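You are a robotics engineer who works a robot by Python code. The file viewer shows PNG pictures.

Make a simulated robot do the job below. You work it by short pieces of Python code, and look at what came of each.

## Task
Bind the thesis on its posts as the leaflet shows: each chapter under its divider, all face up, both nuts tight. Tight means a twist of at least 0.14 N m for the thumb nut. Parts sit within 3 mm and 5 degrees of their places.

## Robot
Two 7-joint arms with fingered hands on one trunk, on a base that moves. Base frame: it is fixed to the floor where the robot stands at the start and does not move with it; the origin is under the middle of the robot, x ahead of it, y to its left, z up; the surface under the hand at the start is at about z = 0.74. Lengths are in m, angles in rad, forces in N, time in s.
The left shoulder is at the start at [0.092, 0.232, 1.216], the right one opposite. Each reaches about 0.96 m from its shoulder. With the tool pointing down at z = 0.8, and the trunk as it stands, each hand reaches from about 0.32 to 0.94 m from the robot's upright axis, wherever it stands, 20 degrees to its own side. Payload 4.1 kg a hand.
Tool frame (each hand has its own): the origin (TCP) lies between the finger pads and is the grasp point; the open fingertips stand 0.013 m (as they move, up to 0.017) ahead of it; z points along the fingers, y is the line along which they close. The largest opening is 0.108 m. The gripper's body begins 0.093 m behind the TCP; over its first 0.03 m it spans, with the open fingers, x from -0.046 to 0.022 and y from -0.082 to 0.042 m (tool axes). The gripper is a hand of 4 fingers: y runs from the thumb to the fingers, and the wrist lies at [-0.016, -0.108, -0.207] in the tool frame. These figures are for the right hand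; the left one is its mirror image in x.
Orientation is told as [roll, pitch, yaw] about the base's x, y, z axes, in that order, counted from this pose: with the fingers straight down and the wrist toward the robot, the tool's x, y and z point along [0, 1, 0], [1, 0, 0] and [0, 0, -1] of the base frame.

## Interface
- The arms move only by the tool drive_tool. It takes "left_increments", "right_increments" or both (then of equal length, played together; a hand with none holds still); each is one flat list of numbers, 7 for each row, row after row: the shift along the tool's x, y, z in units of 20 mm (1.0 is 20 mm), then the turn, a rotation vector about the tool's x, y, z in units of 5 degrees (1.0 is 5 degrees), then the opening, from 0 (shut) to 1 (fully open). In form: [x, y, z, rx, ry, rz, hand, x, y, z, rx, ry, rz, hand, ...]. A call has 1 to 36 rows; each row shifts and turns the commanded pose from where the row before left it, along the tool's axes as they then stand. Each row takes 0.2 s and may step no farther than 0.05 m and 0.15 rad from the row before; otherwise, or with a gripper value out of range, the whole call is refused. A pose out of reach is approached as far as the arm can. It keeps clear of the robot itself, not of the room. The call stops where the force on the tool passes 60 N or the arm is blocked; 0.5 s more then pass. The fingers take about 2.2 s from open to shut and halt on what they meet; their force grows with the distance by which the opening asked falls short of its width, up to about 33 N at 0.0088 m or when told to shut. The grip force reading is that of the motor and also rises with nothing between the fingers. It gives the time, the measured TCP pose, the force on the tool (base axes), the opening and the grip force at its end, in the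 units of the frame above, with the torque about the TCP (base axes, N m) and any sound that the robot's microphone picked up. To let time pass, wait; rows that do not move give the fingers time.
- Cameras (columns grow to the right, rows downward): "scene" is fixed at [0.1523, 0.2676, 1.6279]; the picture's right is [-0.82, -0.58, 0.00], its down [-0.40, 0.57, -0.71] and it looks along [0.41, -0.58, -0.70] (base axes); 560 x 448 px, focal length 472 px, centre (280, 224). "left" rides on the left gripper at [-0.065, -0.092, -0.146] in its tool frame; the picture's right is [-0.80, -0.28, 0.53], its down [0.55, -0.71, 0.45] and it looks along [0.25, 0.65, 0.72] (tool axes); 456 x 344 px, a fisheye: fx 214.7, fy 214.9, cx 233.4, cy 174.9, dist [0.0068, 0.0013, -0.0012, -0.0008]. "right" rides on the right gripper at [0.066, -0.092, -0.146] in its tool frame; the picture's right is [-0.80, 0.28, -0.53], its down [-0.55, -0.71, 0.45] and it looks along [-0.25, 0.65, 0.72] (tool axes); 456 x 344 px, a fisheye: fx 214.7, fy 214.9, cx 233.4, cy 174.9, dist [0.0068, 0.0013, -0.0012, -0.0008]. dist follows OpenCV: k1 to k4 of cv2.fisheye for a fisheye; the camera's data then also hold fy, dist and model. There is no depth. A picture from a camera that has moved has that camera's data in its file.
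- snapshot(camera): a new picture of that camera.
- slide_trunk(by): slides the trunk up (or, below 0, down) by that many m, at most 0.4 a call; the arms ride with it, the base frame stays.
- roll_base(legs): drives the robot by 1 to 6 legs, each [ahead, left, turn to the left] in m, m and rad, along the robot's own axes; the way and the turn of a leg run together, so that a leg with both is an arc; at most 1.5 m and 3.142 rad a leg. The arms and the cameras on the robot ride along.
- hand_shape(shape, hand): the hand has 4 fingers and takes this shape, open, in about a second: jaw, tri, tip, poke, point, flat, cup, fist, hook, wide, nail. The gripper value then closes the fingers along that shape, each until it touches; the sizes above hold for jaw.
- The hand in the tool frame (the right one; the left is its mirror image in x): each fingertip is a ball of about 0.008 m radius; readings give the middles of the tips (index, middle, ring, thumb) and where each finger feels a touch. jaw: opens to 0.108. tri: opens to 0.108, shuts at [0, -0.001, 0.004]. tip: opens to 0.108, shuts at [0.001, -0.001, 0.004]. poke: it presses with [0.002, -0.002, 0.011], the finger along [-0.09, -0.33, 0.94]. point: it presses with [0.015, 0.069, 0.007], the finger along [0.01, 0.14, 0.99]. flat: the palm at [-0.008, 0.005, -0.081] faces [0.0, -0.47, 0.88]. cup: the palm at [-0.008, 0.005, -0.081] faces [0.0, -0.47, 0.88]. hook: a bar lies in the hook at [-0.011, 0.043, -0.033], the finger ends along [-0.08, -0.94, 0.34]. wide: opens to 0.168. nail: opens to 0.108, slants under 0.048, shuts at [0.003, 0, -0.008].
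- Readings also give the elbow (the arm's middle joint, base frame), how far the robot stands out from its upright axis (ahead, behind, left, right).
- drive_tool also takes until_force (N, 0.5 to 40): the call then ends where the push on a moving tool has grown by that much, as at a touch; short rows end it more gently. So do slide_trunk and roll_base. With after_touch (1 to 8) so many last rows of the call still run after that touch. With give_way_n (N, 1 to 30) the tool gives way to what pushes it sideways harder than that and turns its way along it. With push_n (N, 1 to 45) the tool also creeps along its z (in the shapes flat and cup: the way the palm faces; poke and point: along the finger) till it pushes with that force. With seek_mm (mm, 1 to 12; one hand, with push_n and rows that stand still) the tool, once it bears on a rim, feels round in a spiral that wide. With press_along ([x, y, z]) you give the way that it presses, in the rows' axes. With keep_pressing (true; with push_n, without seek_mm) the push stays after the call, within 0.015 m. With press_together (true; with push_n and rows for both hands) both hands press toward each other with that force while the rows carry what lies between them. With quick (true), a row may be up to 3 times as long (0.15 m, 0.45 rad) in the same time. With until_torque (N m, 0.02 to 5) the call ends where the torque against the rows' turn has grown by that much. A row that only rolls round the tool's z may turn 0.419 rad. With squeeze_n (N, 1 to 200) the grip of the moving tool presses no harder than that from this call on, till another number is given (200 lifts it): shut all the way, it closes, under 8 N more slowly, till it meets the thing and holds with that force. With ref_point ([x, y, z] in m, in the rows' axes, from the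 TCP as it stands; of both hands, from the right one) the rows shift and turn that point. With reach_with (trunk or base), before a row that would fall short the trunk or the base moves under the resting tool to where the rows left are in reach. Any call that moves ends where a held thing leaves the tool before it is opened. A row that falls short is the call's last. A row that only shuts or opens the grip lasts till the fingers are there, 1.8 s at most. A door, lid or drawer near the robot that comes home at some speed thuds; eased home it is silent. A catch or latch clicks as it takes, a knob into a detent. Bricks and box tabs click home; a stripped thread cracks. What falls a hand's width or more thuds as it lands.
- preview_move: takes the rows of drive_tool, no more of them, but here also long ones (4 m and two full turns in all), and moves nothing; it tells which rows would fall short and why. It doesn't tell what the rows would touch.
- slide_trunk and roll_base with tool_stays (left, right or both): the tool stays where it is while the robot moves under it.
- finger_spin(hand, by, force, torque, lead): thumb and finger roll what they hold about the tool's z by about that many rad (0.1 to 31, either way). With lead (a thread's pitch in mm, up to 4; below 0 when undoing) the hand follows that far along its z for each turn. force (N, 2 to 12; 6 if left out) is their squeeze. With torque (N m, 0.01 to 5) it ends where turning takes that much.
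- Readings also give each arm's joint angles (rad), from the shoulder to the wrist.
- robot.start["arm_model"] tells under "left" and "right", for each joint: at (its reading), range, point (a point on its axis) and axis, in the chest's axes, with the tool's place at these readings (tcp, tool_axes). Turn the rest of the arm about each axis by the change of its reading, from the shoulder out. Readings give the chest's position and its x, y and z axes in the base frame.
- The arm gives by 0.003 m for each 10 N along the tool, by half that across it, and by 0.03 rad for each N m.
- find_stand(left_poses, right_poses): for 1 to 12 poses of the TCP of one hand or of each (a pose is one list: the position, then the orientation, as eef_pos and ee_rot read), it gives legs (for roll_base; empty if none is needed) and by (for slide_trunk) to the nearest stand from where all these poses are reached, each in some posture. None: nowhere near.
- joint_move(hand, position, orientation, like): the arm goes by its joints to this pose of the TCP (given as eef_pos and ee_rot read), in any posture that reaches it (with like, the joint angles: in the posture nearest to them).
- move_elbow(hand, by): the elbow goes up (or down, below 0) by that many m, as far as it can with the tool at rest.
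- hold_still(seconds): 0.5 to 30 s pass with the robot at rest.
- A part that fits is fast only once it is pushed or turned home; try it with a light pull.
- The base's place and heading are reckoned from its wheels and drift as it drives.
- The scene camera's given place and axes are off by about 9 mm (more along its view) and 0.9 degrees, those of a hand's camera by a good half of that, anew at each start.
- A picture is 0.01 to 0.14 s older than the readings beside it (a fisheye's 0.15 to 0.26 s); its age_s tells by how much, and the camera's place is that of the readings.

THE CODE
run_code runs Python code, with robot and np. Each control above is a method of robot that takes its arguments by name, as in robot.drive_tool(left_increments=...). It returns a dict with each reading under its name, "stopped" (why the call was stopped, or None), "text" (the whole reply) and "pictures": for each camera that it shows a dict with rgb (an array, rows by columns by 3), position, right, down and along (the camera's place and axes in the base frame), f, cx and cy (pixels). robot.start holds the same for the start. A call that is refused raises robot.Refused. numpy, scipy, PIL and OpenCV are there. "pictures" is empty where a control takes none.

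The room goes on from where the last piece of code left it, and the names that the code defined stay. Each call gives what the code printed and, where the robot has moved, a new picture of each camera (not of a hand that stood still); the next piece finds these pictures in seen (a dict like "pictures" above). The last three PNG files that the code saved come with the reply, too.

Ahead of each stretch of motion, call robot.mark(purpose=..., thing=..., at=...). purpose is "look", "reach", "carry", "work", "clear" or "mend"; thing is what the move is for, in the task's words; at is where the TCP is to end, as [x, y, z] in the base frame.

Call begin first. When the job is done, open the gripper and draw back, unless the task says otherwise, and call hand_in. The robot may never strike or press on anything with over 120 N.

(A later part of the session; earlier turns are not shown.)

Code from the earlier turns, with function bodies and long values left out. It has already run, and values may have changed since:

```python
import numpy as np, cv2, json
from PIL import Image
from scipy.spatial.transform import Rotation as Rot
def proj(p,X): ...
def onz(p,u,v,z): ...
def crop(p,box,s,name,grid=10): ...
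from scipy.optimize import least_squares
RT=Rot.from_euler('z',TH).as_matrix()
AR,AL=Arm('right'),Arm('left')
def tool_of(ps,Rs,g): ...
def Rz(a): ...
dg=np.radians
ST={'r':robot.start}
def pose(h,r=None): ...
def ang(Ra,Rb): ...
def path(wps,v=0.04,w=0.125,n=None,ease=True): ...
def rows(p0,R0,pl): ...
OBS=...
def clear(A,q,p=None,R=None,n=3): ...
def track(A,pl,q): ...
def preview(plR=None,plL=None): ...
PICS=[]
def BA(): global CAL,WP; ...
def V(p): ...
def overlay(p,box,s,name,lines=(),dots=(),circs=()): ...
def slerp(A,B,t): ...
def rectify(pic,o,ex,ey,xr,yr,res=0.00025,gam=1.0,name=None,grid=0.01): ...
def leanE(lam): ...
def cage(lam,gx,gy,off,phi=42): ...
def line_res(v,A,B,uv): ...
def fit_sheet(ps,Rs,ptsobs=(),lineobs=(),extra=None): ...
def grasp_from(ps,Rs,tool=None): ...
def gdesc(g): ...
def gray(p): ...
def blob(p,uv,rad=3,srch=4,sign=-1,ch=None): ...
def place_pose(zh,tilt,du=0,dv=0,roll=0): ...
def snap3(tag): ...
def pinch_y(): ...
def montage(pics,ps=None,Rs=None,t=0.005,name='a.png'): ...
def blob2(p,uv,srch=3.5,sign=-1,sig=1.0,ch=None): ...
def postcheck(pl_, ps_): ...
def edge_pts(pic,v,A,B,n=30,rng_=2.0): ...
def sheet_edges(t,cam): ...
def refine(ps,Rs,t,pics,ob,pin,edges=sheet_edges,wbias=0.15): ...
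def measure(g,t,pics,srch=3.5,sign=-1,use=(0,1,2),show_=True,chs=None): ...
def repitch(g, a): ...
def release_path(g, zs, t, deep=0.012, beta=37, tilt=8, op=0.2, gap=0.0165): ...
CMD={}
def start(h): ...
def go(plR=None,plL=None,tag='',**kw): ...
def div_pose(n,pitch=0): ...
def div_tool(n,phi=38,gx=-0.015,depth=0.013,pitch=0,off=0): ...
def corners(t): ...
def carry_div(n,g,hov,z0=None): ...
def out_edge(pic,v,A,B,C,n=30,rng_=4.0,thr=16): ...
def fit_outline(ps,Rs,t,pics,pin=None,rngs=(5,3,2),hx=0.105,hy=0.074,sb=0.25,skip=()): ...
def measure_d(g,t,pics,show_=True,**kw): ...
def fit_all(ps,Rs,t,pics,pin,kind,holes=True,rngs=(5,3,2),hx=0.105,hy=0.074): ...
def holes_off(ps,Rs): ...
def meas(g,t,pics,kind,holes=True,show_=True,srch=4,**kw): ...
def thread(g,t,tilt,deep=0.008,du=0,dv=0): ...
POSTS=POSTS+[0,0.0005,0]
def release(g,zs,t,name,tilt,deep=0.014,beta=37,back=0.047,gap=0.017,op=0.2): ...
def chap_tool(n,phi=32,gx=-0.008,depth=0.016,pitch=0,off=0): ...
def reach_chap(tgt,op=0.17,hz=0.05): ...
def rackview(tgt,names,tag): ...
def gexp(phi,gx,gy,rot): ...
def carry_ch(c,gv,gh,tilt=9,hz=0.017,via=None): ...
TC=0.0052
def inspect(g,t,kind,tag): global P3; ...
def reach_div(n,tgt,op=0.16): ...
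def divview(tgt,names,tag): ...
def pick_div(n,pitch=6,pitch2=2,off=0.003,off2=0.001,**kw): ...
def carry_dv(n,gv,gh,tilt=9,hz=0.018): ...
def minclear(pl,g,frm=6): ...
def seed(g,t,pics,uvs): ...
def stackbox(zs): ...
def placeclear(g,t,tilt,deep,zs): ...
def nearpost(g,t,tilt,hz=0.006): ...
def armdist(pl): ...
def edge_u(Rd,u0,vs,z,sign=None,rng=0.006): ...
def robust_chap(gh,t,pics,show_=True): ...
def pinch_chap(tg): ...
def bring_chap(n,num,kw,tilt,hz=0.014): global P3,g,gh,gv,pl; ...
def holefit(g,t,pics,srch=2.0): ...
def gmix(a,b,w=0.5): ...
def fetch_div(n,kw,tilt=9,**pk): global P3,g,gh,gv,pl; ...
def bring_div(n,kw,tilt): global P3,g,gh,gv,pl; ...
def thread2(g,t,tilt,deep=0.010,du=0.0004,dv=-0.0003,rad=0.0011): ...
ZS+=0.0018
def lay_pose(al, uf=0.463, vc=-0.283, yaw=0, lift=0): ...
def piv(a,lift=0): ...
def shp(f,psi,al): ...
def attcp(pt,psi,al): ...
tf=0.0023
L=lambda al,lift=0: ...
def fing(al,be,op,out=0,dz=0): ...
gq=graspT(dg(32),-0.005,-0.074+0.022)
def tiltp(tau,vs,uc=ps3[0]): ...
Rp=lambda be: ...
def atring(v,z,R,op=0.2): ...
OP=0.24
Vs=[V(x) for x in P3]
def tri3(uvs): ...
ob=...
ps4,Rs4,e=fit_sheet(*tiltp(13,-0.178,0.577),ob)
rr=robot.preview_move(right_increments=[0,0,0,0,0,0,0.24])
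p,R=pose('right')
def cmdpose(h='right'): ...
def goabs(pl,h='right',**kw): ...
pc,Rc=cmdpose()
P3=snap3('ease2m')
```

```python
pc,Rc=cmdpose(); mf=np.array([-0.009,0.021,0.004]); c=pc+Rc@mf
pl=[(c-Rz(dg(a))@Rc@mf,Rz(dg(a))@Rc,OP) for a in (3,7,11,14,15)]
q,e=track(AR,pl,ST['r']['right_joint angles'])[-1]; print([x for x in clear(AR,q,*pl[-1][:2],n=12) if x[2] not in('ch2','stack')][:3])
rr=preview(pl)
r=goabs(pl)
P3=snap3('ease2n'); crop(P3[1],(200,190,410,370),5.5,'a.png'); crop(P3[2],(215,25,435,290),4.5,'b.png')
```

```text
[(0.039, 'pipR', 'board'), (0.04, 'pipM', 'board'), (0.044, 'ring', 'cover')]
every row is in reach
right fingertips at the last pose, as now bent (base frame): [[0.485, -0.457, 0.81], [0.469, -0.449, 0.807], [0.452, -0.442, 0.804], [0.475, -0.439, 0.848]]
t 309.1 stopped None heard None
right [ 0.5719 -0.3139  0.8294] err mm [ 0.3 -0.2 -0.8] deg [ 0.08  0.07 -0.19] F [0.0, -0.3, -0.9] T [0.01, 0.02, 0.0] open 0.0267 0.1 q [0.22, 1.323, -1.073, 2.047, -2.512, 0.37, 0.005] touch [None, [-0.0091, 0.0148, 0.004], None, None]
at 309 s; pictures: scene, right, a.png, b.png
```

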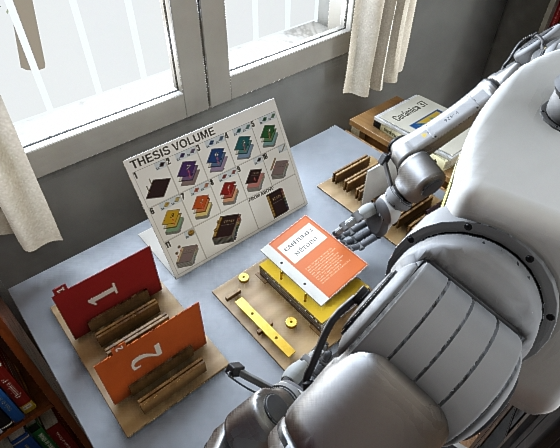

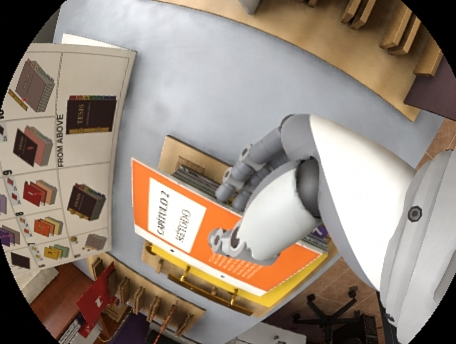

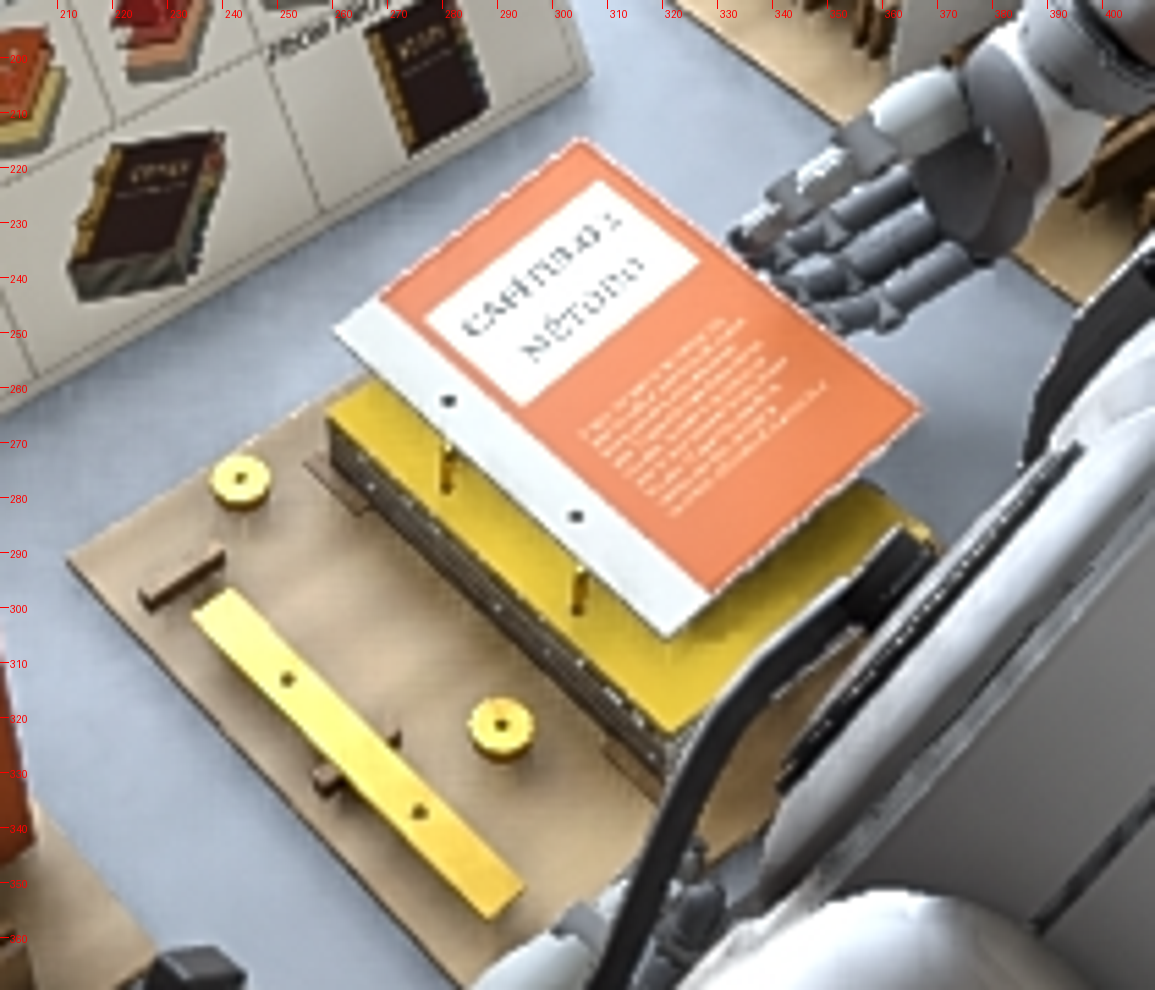

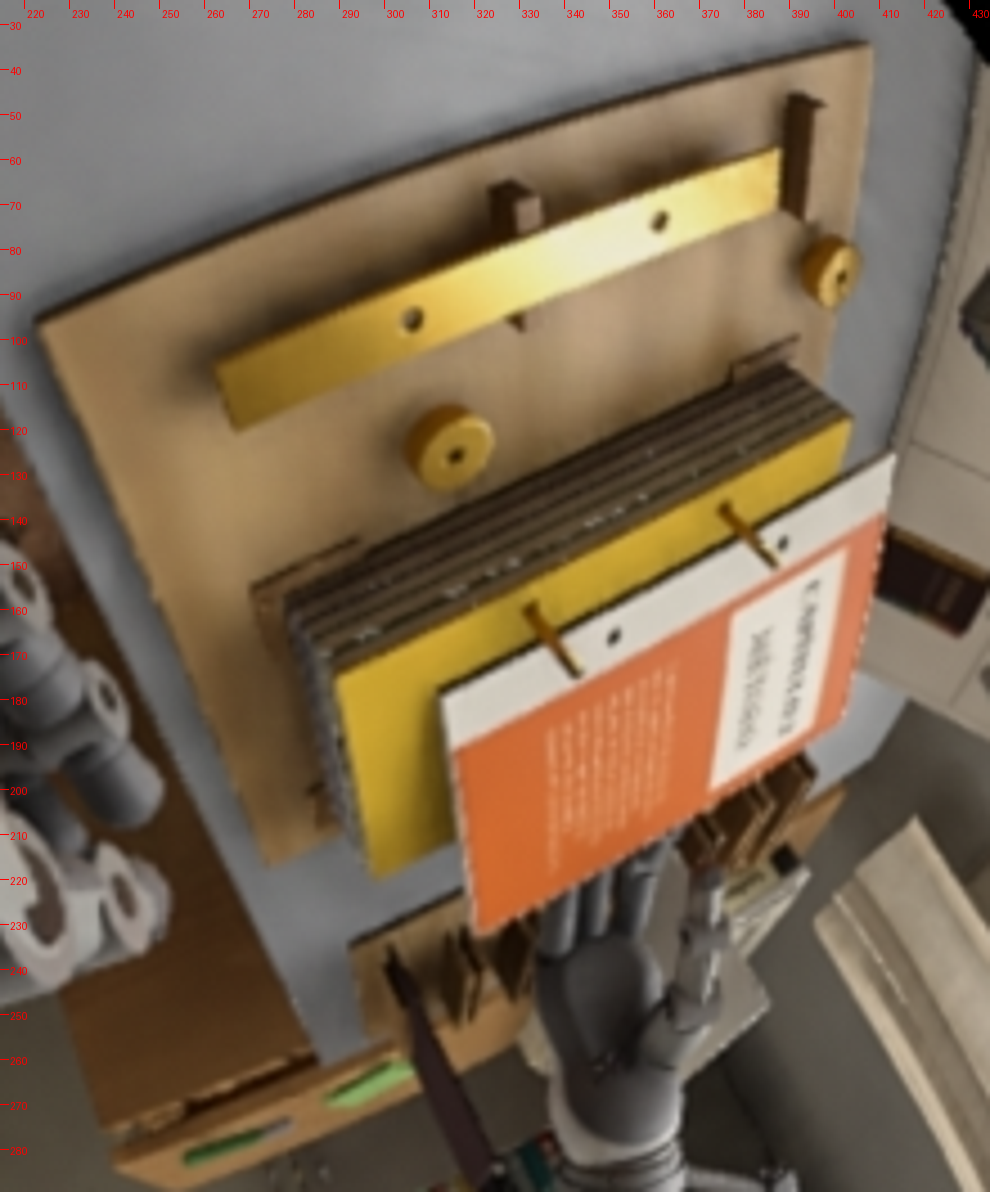

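```python
def bytag(tag): return {p['cam']:p for p in PICS if p.get('tag')==tag}
old=bytag('fore2m'); new=bytag('ease2n')
def feat(pic,X,sign=-1,srch=3):
    v=V(pic); uv=blob2(pic,proj(v,X),srch=srch,sign=sign)[0]; return onz(v,*uv,X[2])
A=[];B=[]
for k in('n1','n2','h1','h2'):
    for c in('scene','left'):
        a=feat(old[c],WP[k]); b=feat(new[c],WP[k]+[0.0015,0.035,0]); print(k,c,a.round(4),((b-a)*1e3).round(1)); A.append(a[:2]);B.append(b[:2])
for i in(0,1):
    for c in('scene','left'):
        X=np.r_[POSTS[i,:2],ZS]; 
A=np.array(A);B=np.array(B)
def rigid(A,B):
    s=least_squares(lambda x:((A-A.mean(0))@Rz(x[2])[:2,:2].T+A.mean(0)+x[:2]-B).ravel(),np.zeros(3)); return s.x,A.mean(0),s.fun
x,c0,res=rigid(A,B); print(x*[1e3,1e3,57.3],np.round(res*1e3,1))
mv=lambda X:np.r_[Rz(x[2])[:2,:2]@(X[:2]-c0)+c0+x[:2],X[2]]
NP=np.array([mv(p_) for p_ in POSTS]); print(NP)
ims=[overlay(new['scene'],(265,255,325,315),9,None,lines=[(p_,np.r_[p_[:2],ZS]) for p_ in NP]),overlay(new['left'],(320,125,400,185),9,None,lines=[(p_,np.r_[p_[:2],ZS]) for p_ in NP]),overlay(old['scene'],(278,247,338,307),9,None,lines=[(p_,np.r_[p_[:2],ZS]) for p_ in POSTS]),overlay(old['left'],(316,141,396,201),9,None,lines=[(p_,np.r_[p_[:2],ZS]) for p_ in POSTS])]
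M=Image.new('RGB',(1270,1090)); M.paste(ims[0],(0,0)); M.paste(ims[1],(550,0)); M.paste(ims[2],(0,550)); M.paste(ims[3],(550,550)); M.save('a.png')
```

```text
n1 scene [ 0.6594 -0.1348  0.7612] [ 0.8 35.9 -0. ]
n1 left [ 0.659  -0.1351  0.7612] [-1.1 37.3  0. ]
n2 scene [ 0.4953 -0.1382  0.7608] [ 0.3 35.2  0. ]
n2 left [ 0.4948 -0.1388  0.7608] [-0.1 36.5  0. ]
h1 scene [ 0.565  -0.0859  0.7634] [ 0.2 35.4 -0. ]
h1 left [ 0.5644 -0.0863  0.7634] [-0.6 36.3  0. ]
h2 scene [ 0.4846 -0.0863  0.7634] [ 0.4 34.3  0. ]
h2 left [ 0.4853 -0.0878  0.7634] [-0.4 35.5  0. ]
[-0.0688 35.799   0.3778] [-0.7  0.6  1.2 -0.8 -0.2  0.3  0.2 -1.1 -0.4  0.5  0.4 -0.4 -0.6  1.   0.2 -0.2]
[[ 0.5832 -0.1498  0.8138]
 [ 0.5033 -0.1502  0.8138]]
at 309 s; pictures: a.png
```

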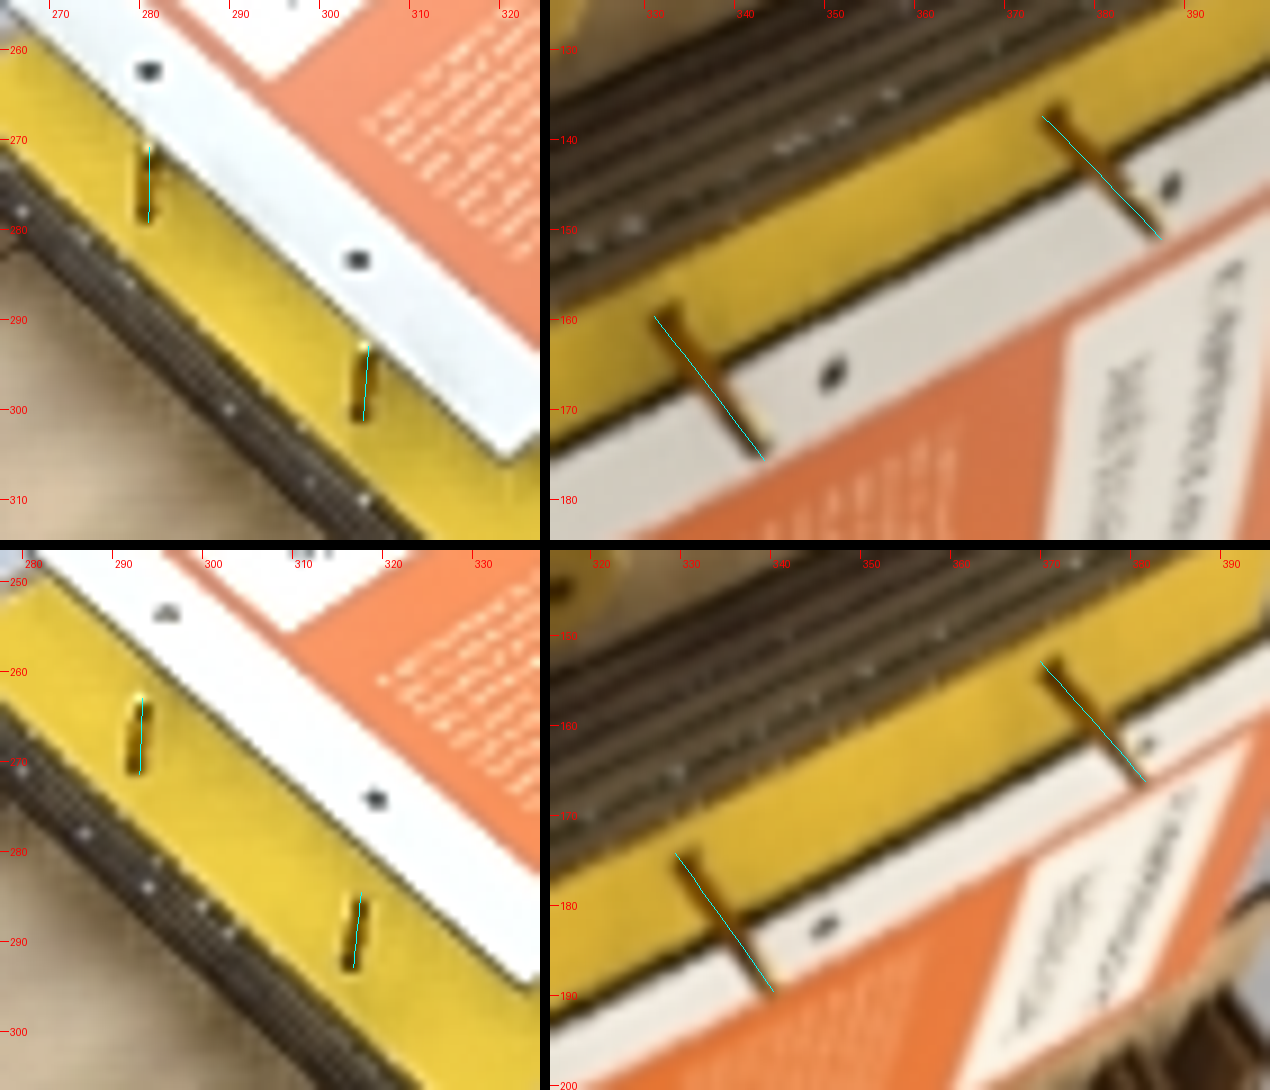

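```python
POSTS_old=POSTS.copy(); POSTS=NP; POST=POSTS.mean(0); YAW=float(np.arctan2(*(POSTS[0]-POSTS[1])[[1,0]])); print(POST,YAW)
for k in list(WP):
    if k in('n1','n2','h1','h2') or k.startswith('bar') or k in('bFL','bFR','bNL','bNR'): WP[k]=mv(WP[k])
for k in('board','posts'): OBS[k]=(OBS[k][0]+[0,0.036,0],*OBS[k][1:])
OBS['stack']=stackbox(ZS); OBS.pop('ch2')
fin=(*tool_of(*tiltp(24,POST[1]-0.0035,0.576),gq),0.18)
pc,Rc=cmdpose(); print(pc,fin[0])
mfc=pc+Rc@mf; mff=fin[0]+fin[1]@np.array([-0.009,0.017,0.004]); print(mfc,mff)
def atm(f,dz,s,op): 
    R=slerp(Rc,fin[1],s); c=mfc*(1-f)+mff*f; c[2]=mfc[2]+dz*(mff[2]-mfc[2]); return c-R@np.array([-0.009,0.008+0.054*op,0.004]),R,op
plH=path([(pc,Rc,OP),atm(0.15,0.3,0.05,0.22),atm(0.35,0.8,0.25,0.2),atm(0.7,1.0,0.65,0.18),fin],v=0.008,w=0.05)
for x_ in plH: print(x_[0],[(x_[0]+x_[1]@np.array([xx,0.022+0.054*x_[2],zz])-[0,0,0.009]).round(4)[1:] for xx,zz in((-0.028,-0.008),(-0.01,-0.004))])
rr=preview(plH)
```

```text
[ 0.5433 -0.15    0.8138] 0.004716361131920948
[ 0.5717 -0.314   0.83  ] [ 0.5715 -0.2677  0.8371]
[ 0.5664 -0.3153  0.8075] [ 0.566  -0.2672  0.8183]
[ 0.5718 -0.311   0.8309] [array([-0.3229,  0.7868]), array([-0.324,  0.789])]
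[ 0.5718 -0.3053  0.833 ] [array([-0.3166,  0.7897]), array([-0.318 ,  0.7919])]
[ 0.5718 -0.2986  0.8365] [array([-0.3088,  0.794 ]), array([-0.3109,  0.7963])]
[ 0.5718 -0.2911  0.8374] [array([-0.3001,  0.7954]), array([-0.3031,  0.7977])]
[ 0.5717 -0.2838  0.8378] [array([-0.2917,  0.7963]), array([-0.2955,  0.7987])]
[ 0.5717 -0.2765  0.8377] [array([-0.2833,  0.7964]), array([-0.2879,  0.7988])]
[ 0.5716 -0.2706  0.8374] [array([-0.2767,  0.7961]), array([-0.2819,  0.7986])]
[ 0.5715 -0.2677  0.8371] [array([-0.2734,  0.7959]), array([-0.2789,  0.7984])]
every row is in reach
right fingertips at the last pose, as now bent (base frame): [[0.493, -0.414, 0.819], [0.48, -0.403, 0.815], [0.464, -0.392, 0.812], [0.489, -0.392, 0.856]]
at 309 s; pictures: scene
```

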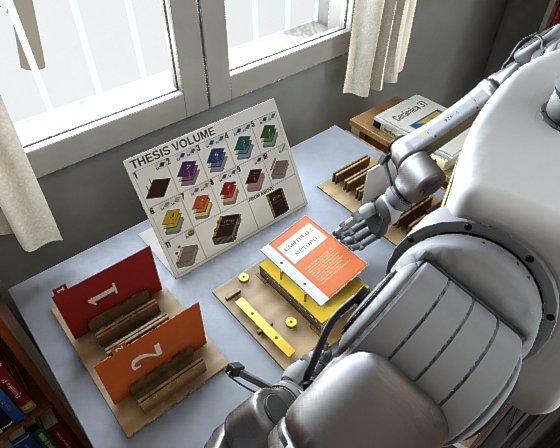

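```python
robot.mark(purpose='mend',thing='chapter 2',at=list(RT@fin[0]))
r=goabs(plH,until_force=3); P3=snap3('scoop2n'); montage(P3,*tiltp(21,POST[1]-0.0035,0.576),0.0046)
```

```text
t 310.7 stopped stopped in row 4 (right hand): the force on the tool changed by as much as was asked; the commanded pose now lies on the row's line, as far along as the tool got heard None
right [ 0.5723 -0.2988  0.8368] err mm [  0.7 -31.1  -0.3] deg [ 1.96  0.66 11.08] F [0.4, -0.2, 0.6] T [0.0, -0.02, -0.02] open 0.0207 0.0 q [0.155, 1.274, -0.962, 2.112, -2.574, 0.517, 0.08] touch [None, [-0.0088, 0.0122, 0.0047], None, None]
at 311 s; pictures: scene, right, left, a.png
```

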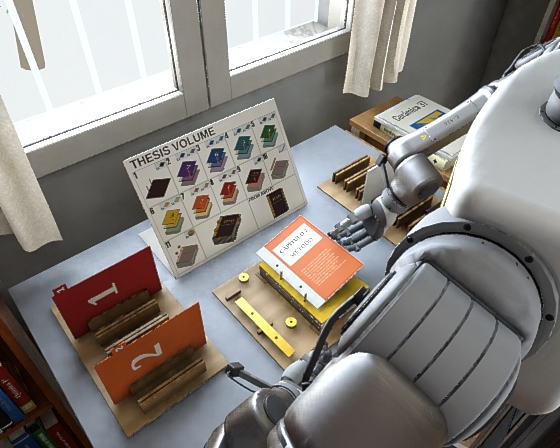

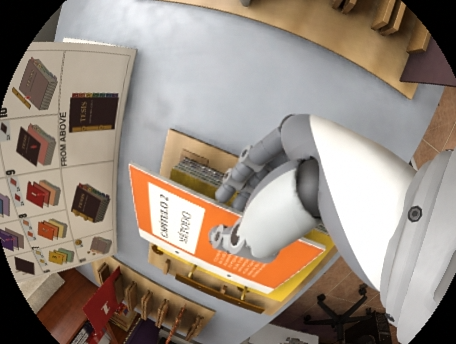

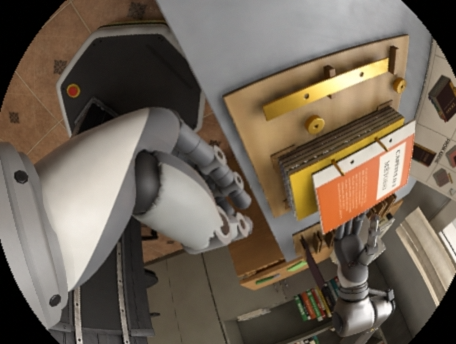

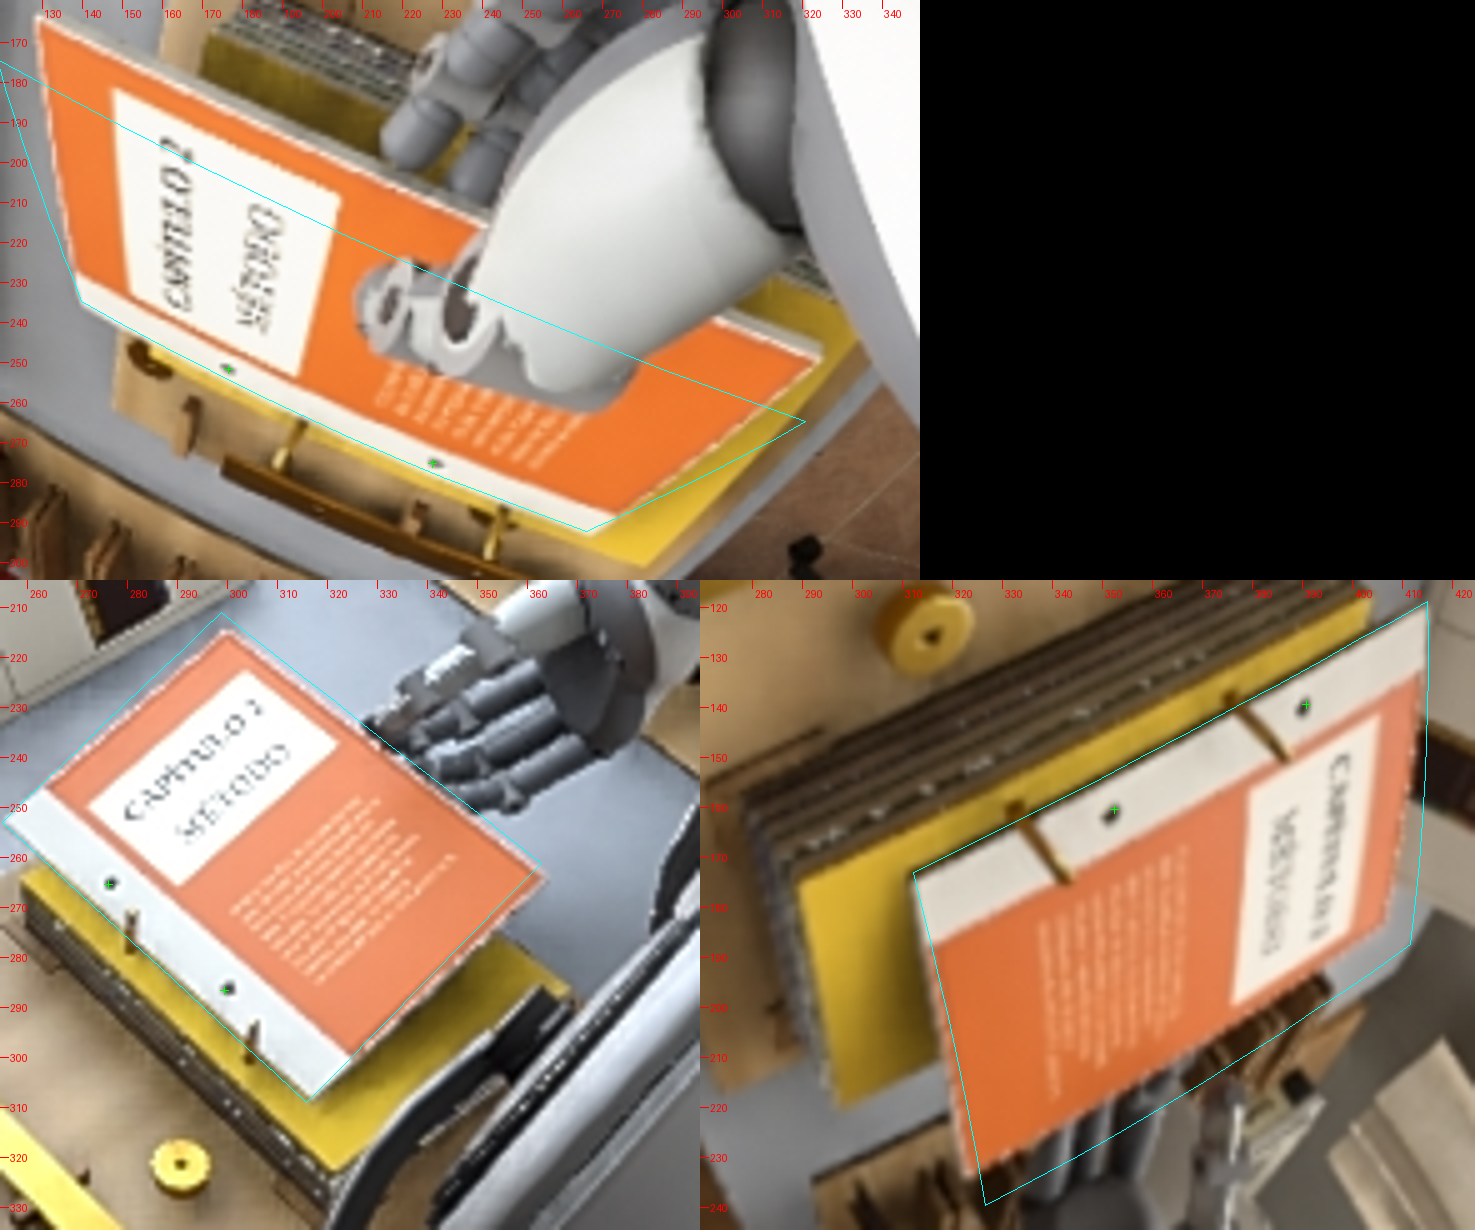

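```python
def fit_free(P3,ps,Rs,corn,srch=2.5):
    Vs=[V(x) for x in P3]
    ob=[(v,X,blob2(pic,proj(v,ps+Rs@X),srch=srch)[0]) for pic,v in zip(P3,Vs) for X in (np.array([0.04,0.062,tf]),np.array([-0.04,0.062,tf]))]
    ob+=[(Vs[i],np.array(X),np.array(uv)) for i,X,uv in corn]
    return fit_sheet(ps,Rs,ob)
ps4,Rs4,e=fit_free(P3,*tiltp(21,POST[1]-0.0035,0.576),[(1,[0.105,-0.074,tf],[299.7,214.5]),(1,[-0.105,-0.074,tf],[364,264]),(0,[-0.105,-0.074,tf],[324.5,249.5]),(0,[0.105,-0.074,tf],[128,164.5]),(2,[-0.105,-0.074,tf],[323.2,235])])
print(ps4,Rs4.T,np.round(e,1),gdesc(grasp_from(ps4,Rs4))); p,R=pose('right')
print([(Rs4.T@(p+R@np.array(t)-ps4)).round(4) for t in ST['r']['right_fingertips']],Rs4.T@(p+R@np.array(ST['r']['right_touch'][1])-ps4))
crop(P3[0],(190,150,280,240),12,'a.png'); crop(P3[1],(310,205,370,265),14,'b.png')
print(feat(P3[1],WP['n2']),WP['n2'])
```

```text
[ 0.5758 -0.2252  0.8062] [[ 0.9999  0.013  -0.0013]
 [-0.013   0.968  -0.2506]
 [-0.002   0.2506  0.9681]] [ 0.6  0.2  0.3 -0.2  0.2  0.2  0.1  0.   0.2  0.2  0.1  0.2  0.4 -0.2  0.1 -0.3 -0.6  0.3 -0.1 -0.2 -0.2 -0.7] tcp in sheet mm [ -4.5 -78.9  11.2] phi 22.1 tool-vs-sheet rot(xyz tool) [-5.3 -0.3 -6. ]
[array([ 0.0072, -0.0797, -0.0075]), array([-0.0115, -0.0732, -0.0094]), array([-0.0288, -0.0717, -0.0103]), array([-0.0058, -0.0733,  0.03  ])] [-0.0101 -0.0728 -0.0022]
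[ 0.4955 -0.1029  0.7608] [ 0.4956 -0.1029  0.7608]
at 311 s; pictures: a.png, b.png
```

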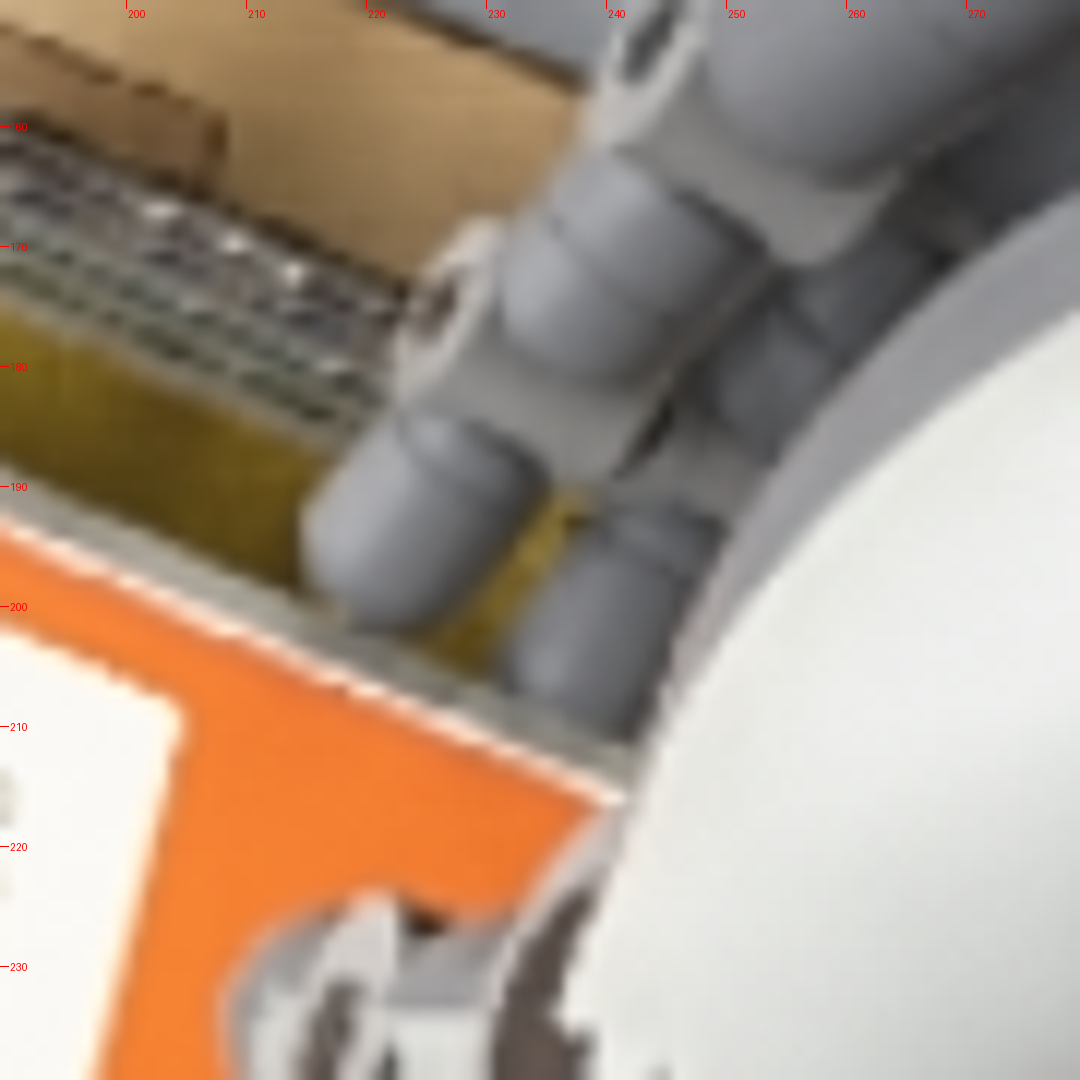

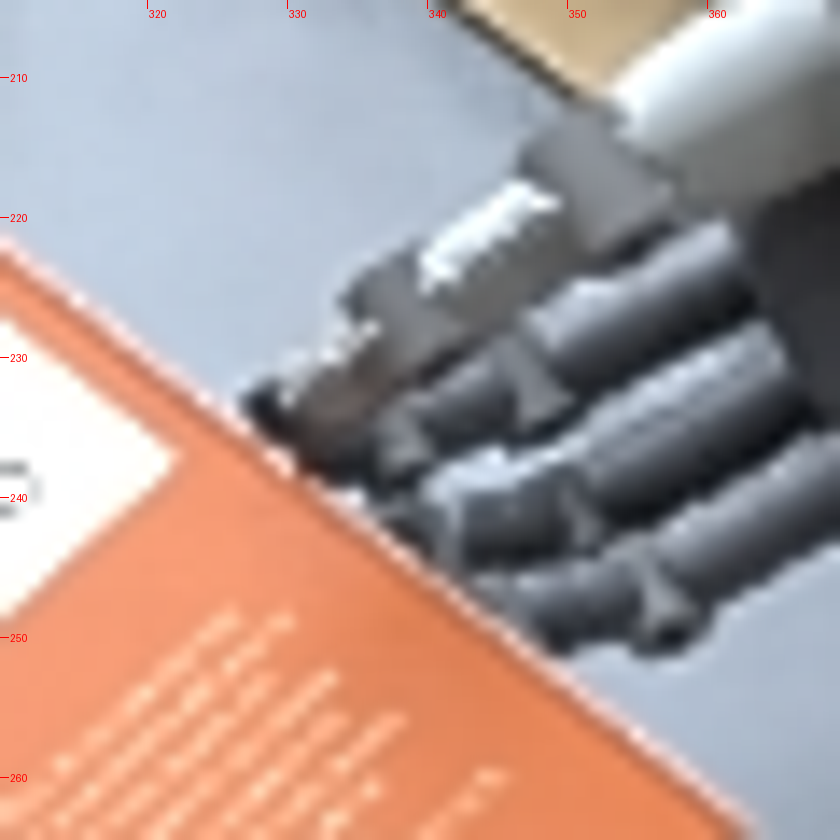

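```python
VS=POST[1]-0.0032
def under(tau,d,phi,rot=(-3,0,2.5),op=0.18):
    ps,Rs=tiltp(tau,VS,0.5758); R=Rs@gexp(phi,0,0,rot)[1]; c=ps+Rs@np.array([-0.0115,-0.074+d,-0.0093]); return c-R@np.array([-0.0095,0.008+0.054*op,0.004]),R,op
print(tiltp(14.5,VS,0.5758)[0],ps4)
pc,Rc=cmdpose(); u0=under(14.6,0.0008,22.5); print(pc,pose('right')[0],u0[0])
plI=path([(pc,Rc,0.18),u0],w=0.06,ease=False)+path([u0,under(15.5,0.008,24),under(18,0.018,29),under(21,0.030,32)],v=0.007,w=0.05)
for x_ in plI: print(x_[0],[(x_[0]+x_[1]@np.array([xx,0.022+0.054*x_[2],zz])-[0,0,0.009]).round(4)[1:] for xx,zz in((-0.028,-0.008),(-0.01,-0.004),(0.009,-0.004))])
q,e=track(AR,plI,ST['r']['right_joint angles'])[-1]; print(q,clear(AR,q,*plI[-1][:2],n=4)); rr=preview(plI)
```

```text
[ 0.5761 -0.2243  0.8046] [ 0.5758 -0.2252  0.8062]
[ 0.5717 -0.2995  0.8362] [ 0.5723 -0.2988  0.8368] [ 0.5733 -0.2996  0.8327]
[ 0.5723 -0.2995  0.8351] [array([-0.3079,  0.7946]), array([-0.3105,  0.796 ]), array([-0.3169,  0.7988])]
[ 0.5728 -0.2996  0.8339] [array([-0.3065,  0.7943]), array([-0.3094,  0.795 ]), array([-0.3162,  0.7969])]
[ 0.5733 -0.2996  0.8327] [array([-0.305 ,  0.7941]), array([-0.3083,  0.794 ]), array([-0.3155,  0.795 ])]
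[ 0.5732 -0.297   0.8329] [array([-0.3023,  0.7942]), array([-0.3057,  0.7941]), array([-0.313 ,  0.7952])]
[ 0.5731 -0.2918  0.8332] [array([-0.2969,  0.7944]), array([-0.3006,  0.7945]), array([-0.3082,  0.7958])]
[ 0.5727 -0.2863  0.8345] [array([-0.2908,  0.7955]), array([-0.2953,  0.7958]), array([-0.3036,  0.7975])]
[ 0.5724 -0.2814  0.8362] [array([-0.2853,  0.7969]), array([-0.2904,  0.7975]), array([-0.2993,  0.7996])]
[ 0.5722 -0.2749  0.8375] [array([-0.2787,  0.798 ]), array([-0.2844,  0.7989]), array([-0.2937,  0.8013])]
[ 0.572  -0.2698  0.8383] [array([-0.2737,  0.7987]), array([-0.2796,  0.7999]), array([-0.2891,  0.8026])]
[ 0.5719 -0.2672  0.8388] [array([-0.2712,  0.7991]), array([-0.2772,  0.8004]), array([-0.2868,  0.8032])]
[-0.0308  1.0443 -0.678   2.1826 -2.6413  0.8537  0.1438] [(0.019, 'pipR', 'stack'), (0.023, 'pipM', 'stack'), (0.03, 'pipI', 'stack'), (0.045, 'knR', 'stack')]
every row is in reach
right fingertips at the last pose, as now bent (base frame): [[0.492, -0.413, 0.82], [0.479, -0.4, 0.818], [0.463, -0.39, 0.817], [0.49, -0.395, 0.855]]
at 311 s; pictures: scene
```

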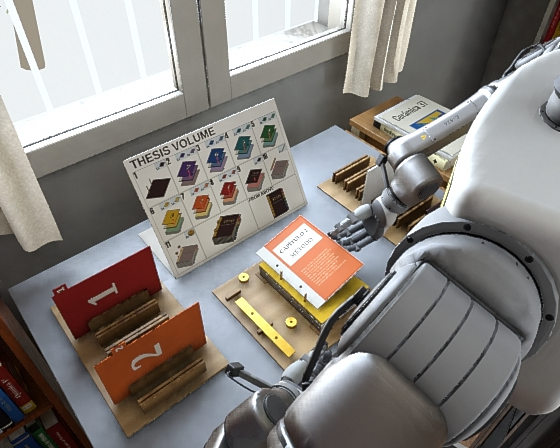

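```python
r=goabs(plI,until_force=3); P3=snap3('scoop2o'); montage(P3,*tiltp(21,VS,0.5758),0.0046)
```

```text
t 313.2 stopped None heard None
right [ 0.5714 -0.2683  0.8386] err mm [-0.6 -1.1 -0.2] deg [ 0.46 -0.41 -0.21] F [0.6, 0.6, -0.2] T [0.0, 0.01, 0.01] open 0.0199 0.1 q [0.054, 1.1, -0.796, 2.206, -2.709, 0.831, 0.284] touch [None, [-0.0109, 0.0105, 0.0042], None, None]
at 313 s; pictures: scene, right, a.png
```

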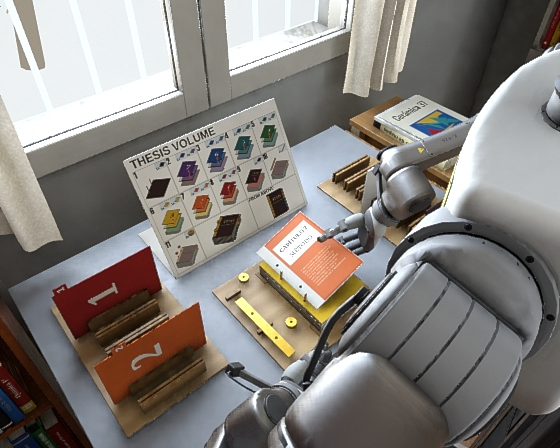

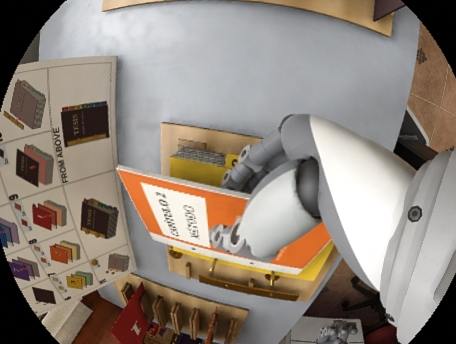

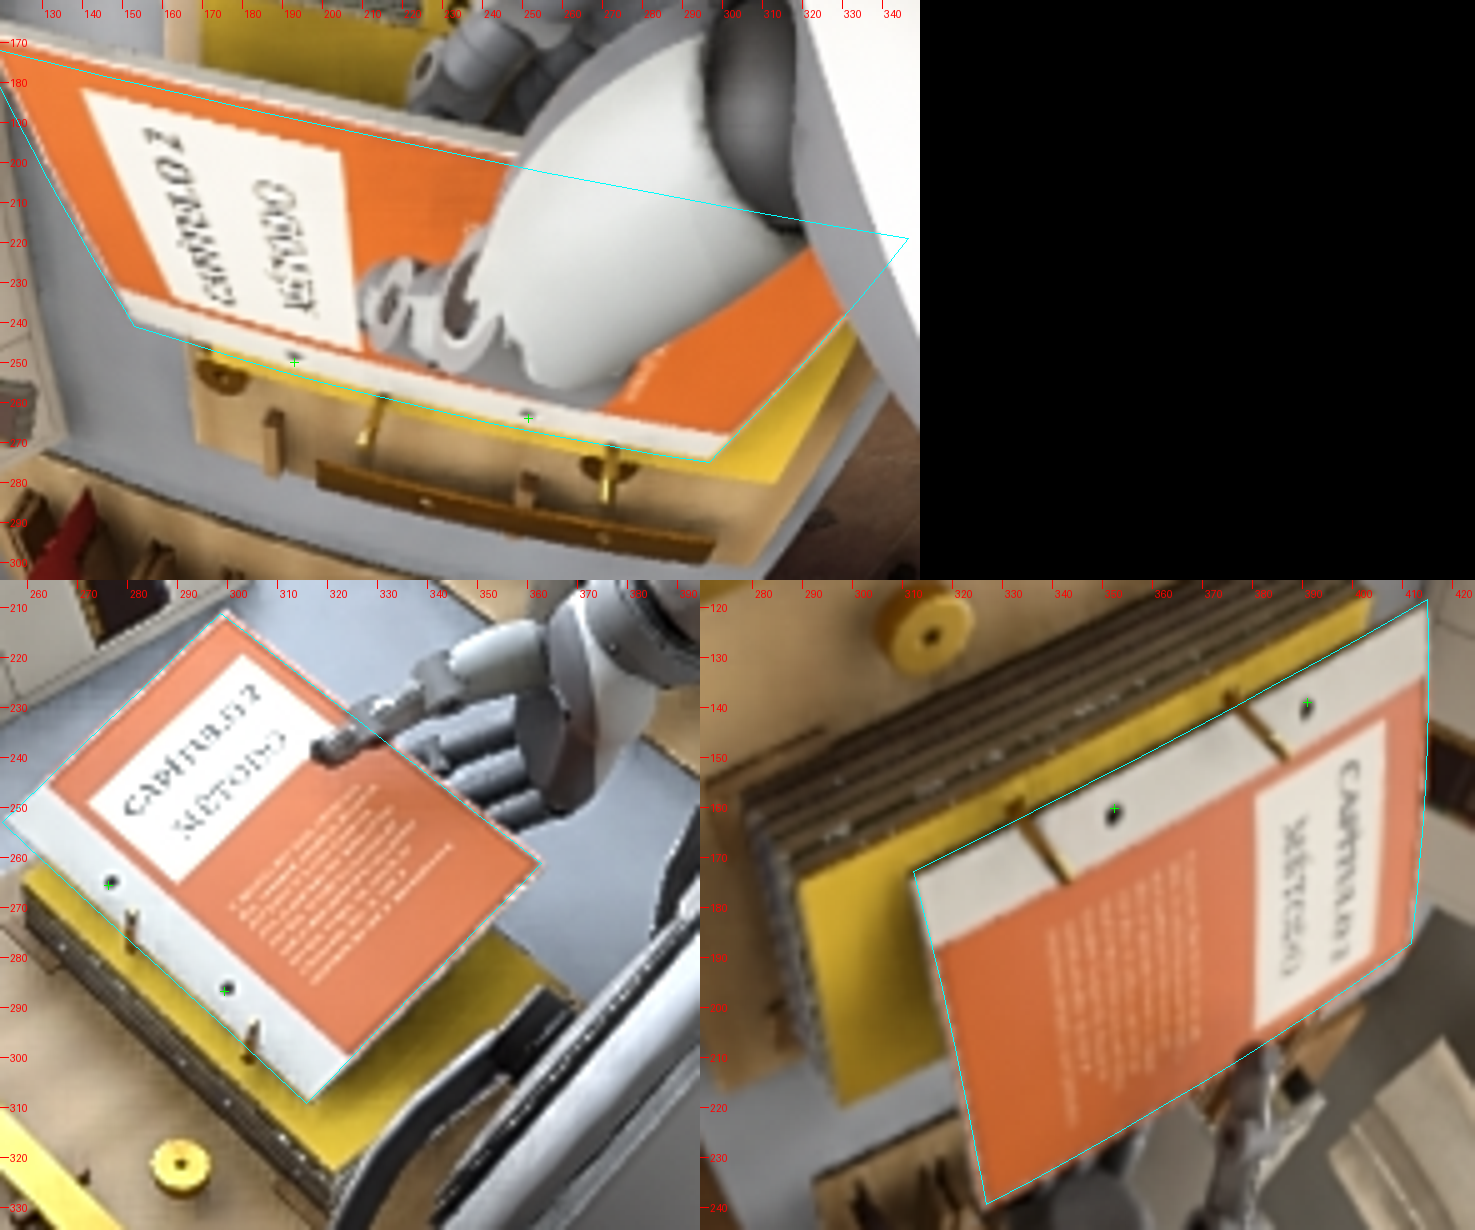

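```python
gh=gexp(32,-0.0045,-0.074+0.0225,[0,0,-3.5]); gh=(gh[0]+[0,0,0.0005],gh[1])
tS=tool_of(*tiltp(23.5,VS-0.0015,0.5758),gh); pc,Rc=cmdpose(); print(pc,tS[0],np.degrees(ang(Rc,tS[1])))
r=goabs([(pc*(1-s)+tS[0]*s,slerp(Rc,tS[1],s),0) for s in(0.2,0.5,0.8,1,1,1)]); print(r['right_fingertips'])
ok=(not r['stopped']) and r['right_grasp_force']>15 and r.get('right_touch') is not None and all(x is not None for x in r['right_touch'])
if ok:
    T_=lambda zh,tl,du,dv:(*tool_of(*place_pose(zh,dg(tl),du,dv),gh),0)
    pl=path([(*tS,0),T_(0.803,21,0.031,-0.019),T_(0.824,17,0.024,-0.018),T_(0.831,15.5,0.01,-0.008),T_(POST[2]+0.014,15,0,0)],v=0.012,w=0.05)
    rr=preview(pl)
    robot.mark(purpose='carry',thing='chapter 2',at=list(RT@tool_of(*place_pose(0.80,dg(15)),gh)[0]))
    r=goabs(pl,until_force=5); P3=snap3('hovc2b')
    if not r['stopped']: g=robust_chap(gh,TC,P3)
```

```text
[ 0.5719 -0.268   0.8386] [ 0.5718 -0.2687  0.8364] 7.376719525377364
t 314.9 stopped None heard None
right [ 0.5713 -0.2677  0.8366] err mm [-0.5  1.   0.2] deg [ 0.13 -0.3   0.03] F [0.1, -0.3, -0.1] T [-0.04, 0.02, 0.0] open 0.0087 32.9 q [0.024, 1.073, -0.792, 2.231, -2.854, 0.869, 0.255] touch [[0.0086, 0.0088, 0.0038], [-0.0092, 0.0071, 0.0019], [-0.0266, 0.005, -0.0006], [0.0024, 0.0028, 0.001]]
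[[0.0092, 0.0138, 0.0046], [-0.0108, 0.0121, 0.002], [-0.0275, 0.0115, -0.0003], [0.002, -0.0021, 0.0017]]
every row is in reach
right fingertips at the last pose, as now bent (base frame): [[0.466, -0.395, 0.846], [0.451, -0.383, 0.844], [0.437, -0.372, 0.842], [0.459, -0.388, 0.86]]
t 317.1 stopped stopped in row 5 (right hand): the force on the tool changed by as much as was asked; the commanded pose now lies on the row's line, as far along as the tool got heard None
right [ 0.5571 -0.2738  0.8596] err mm [ 17.8 -14.2   1.9] deg [-1.38 -0.15  0.34] F [-1.3, -2.3, -0.7] T [-0.03, 0.16, 0.04] open 0.0057 33.2 q [-0.126, 1.098, -0.651, 2.253, -2.77, 0.707, 0.178] touch [[0.0092, 0.0082, 0.0038], [-0.0104, 0.0057, 0.0029], [-0.0269, 0.0045, 0.0001], [0.0016, 0.0013, 0.0013]]
at 317 s; pictures: scene, right, left
```

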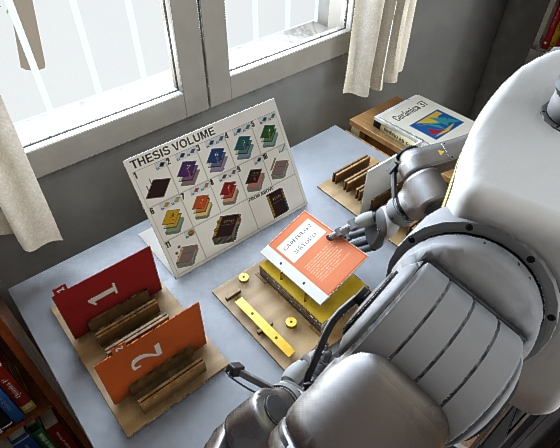

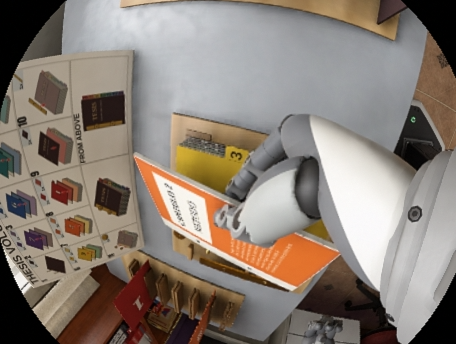

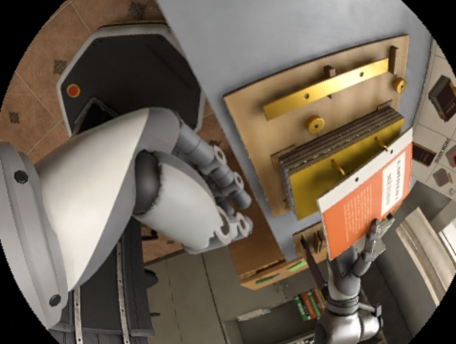

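```python
montage(P3); crop(P3[0],(120,140,360,310),5,'b.png')
```

```text
at 317 s; pictures: a.png, b.png
```

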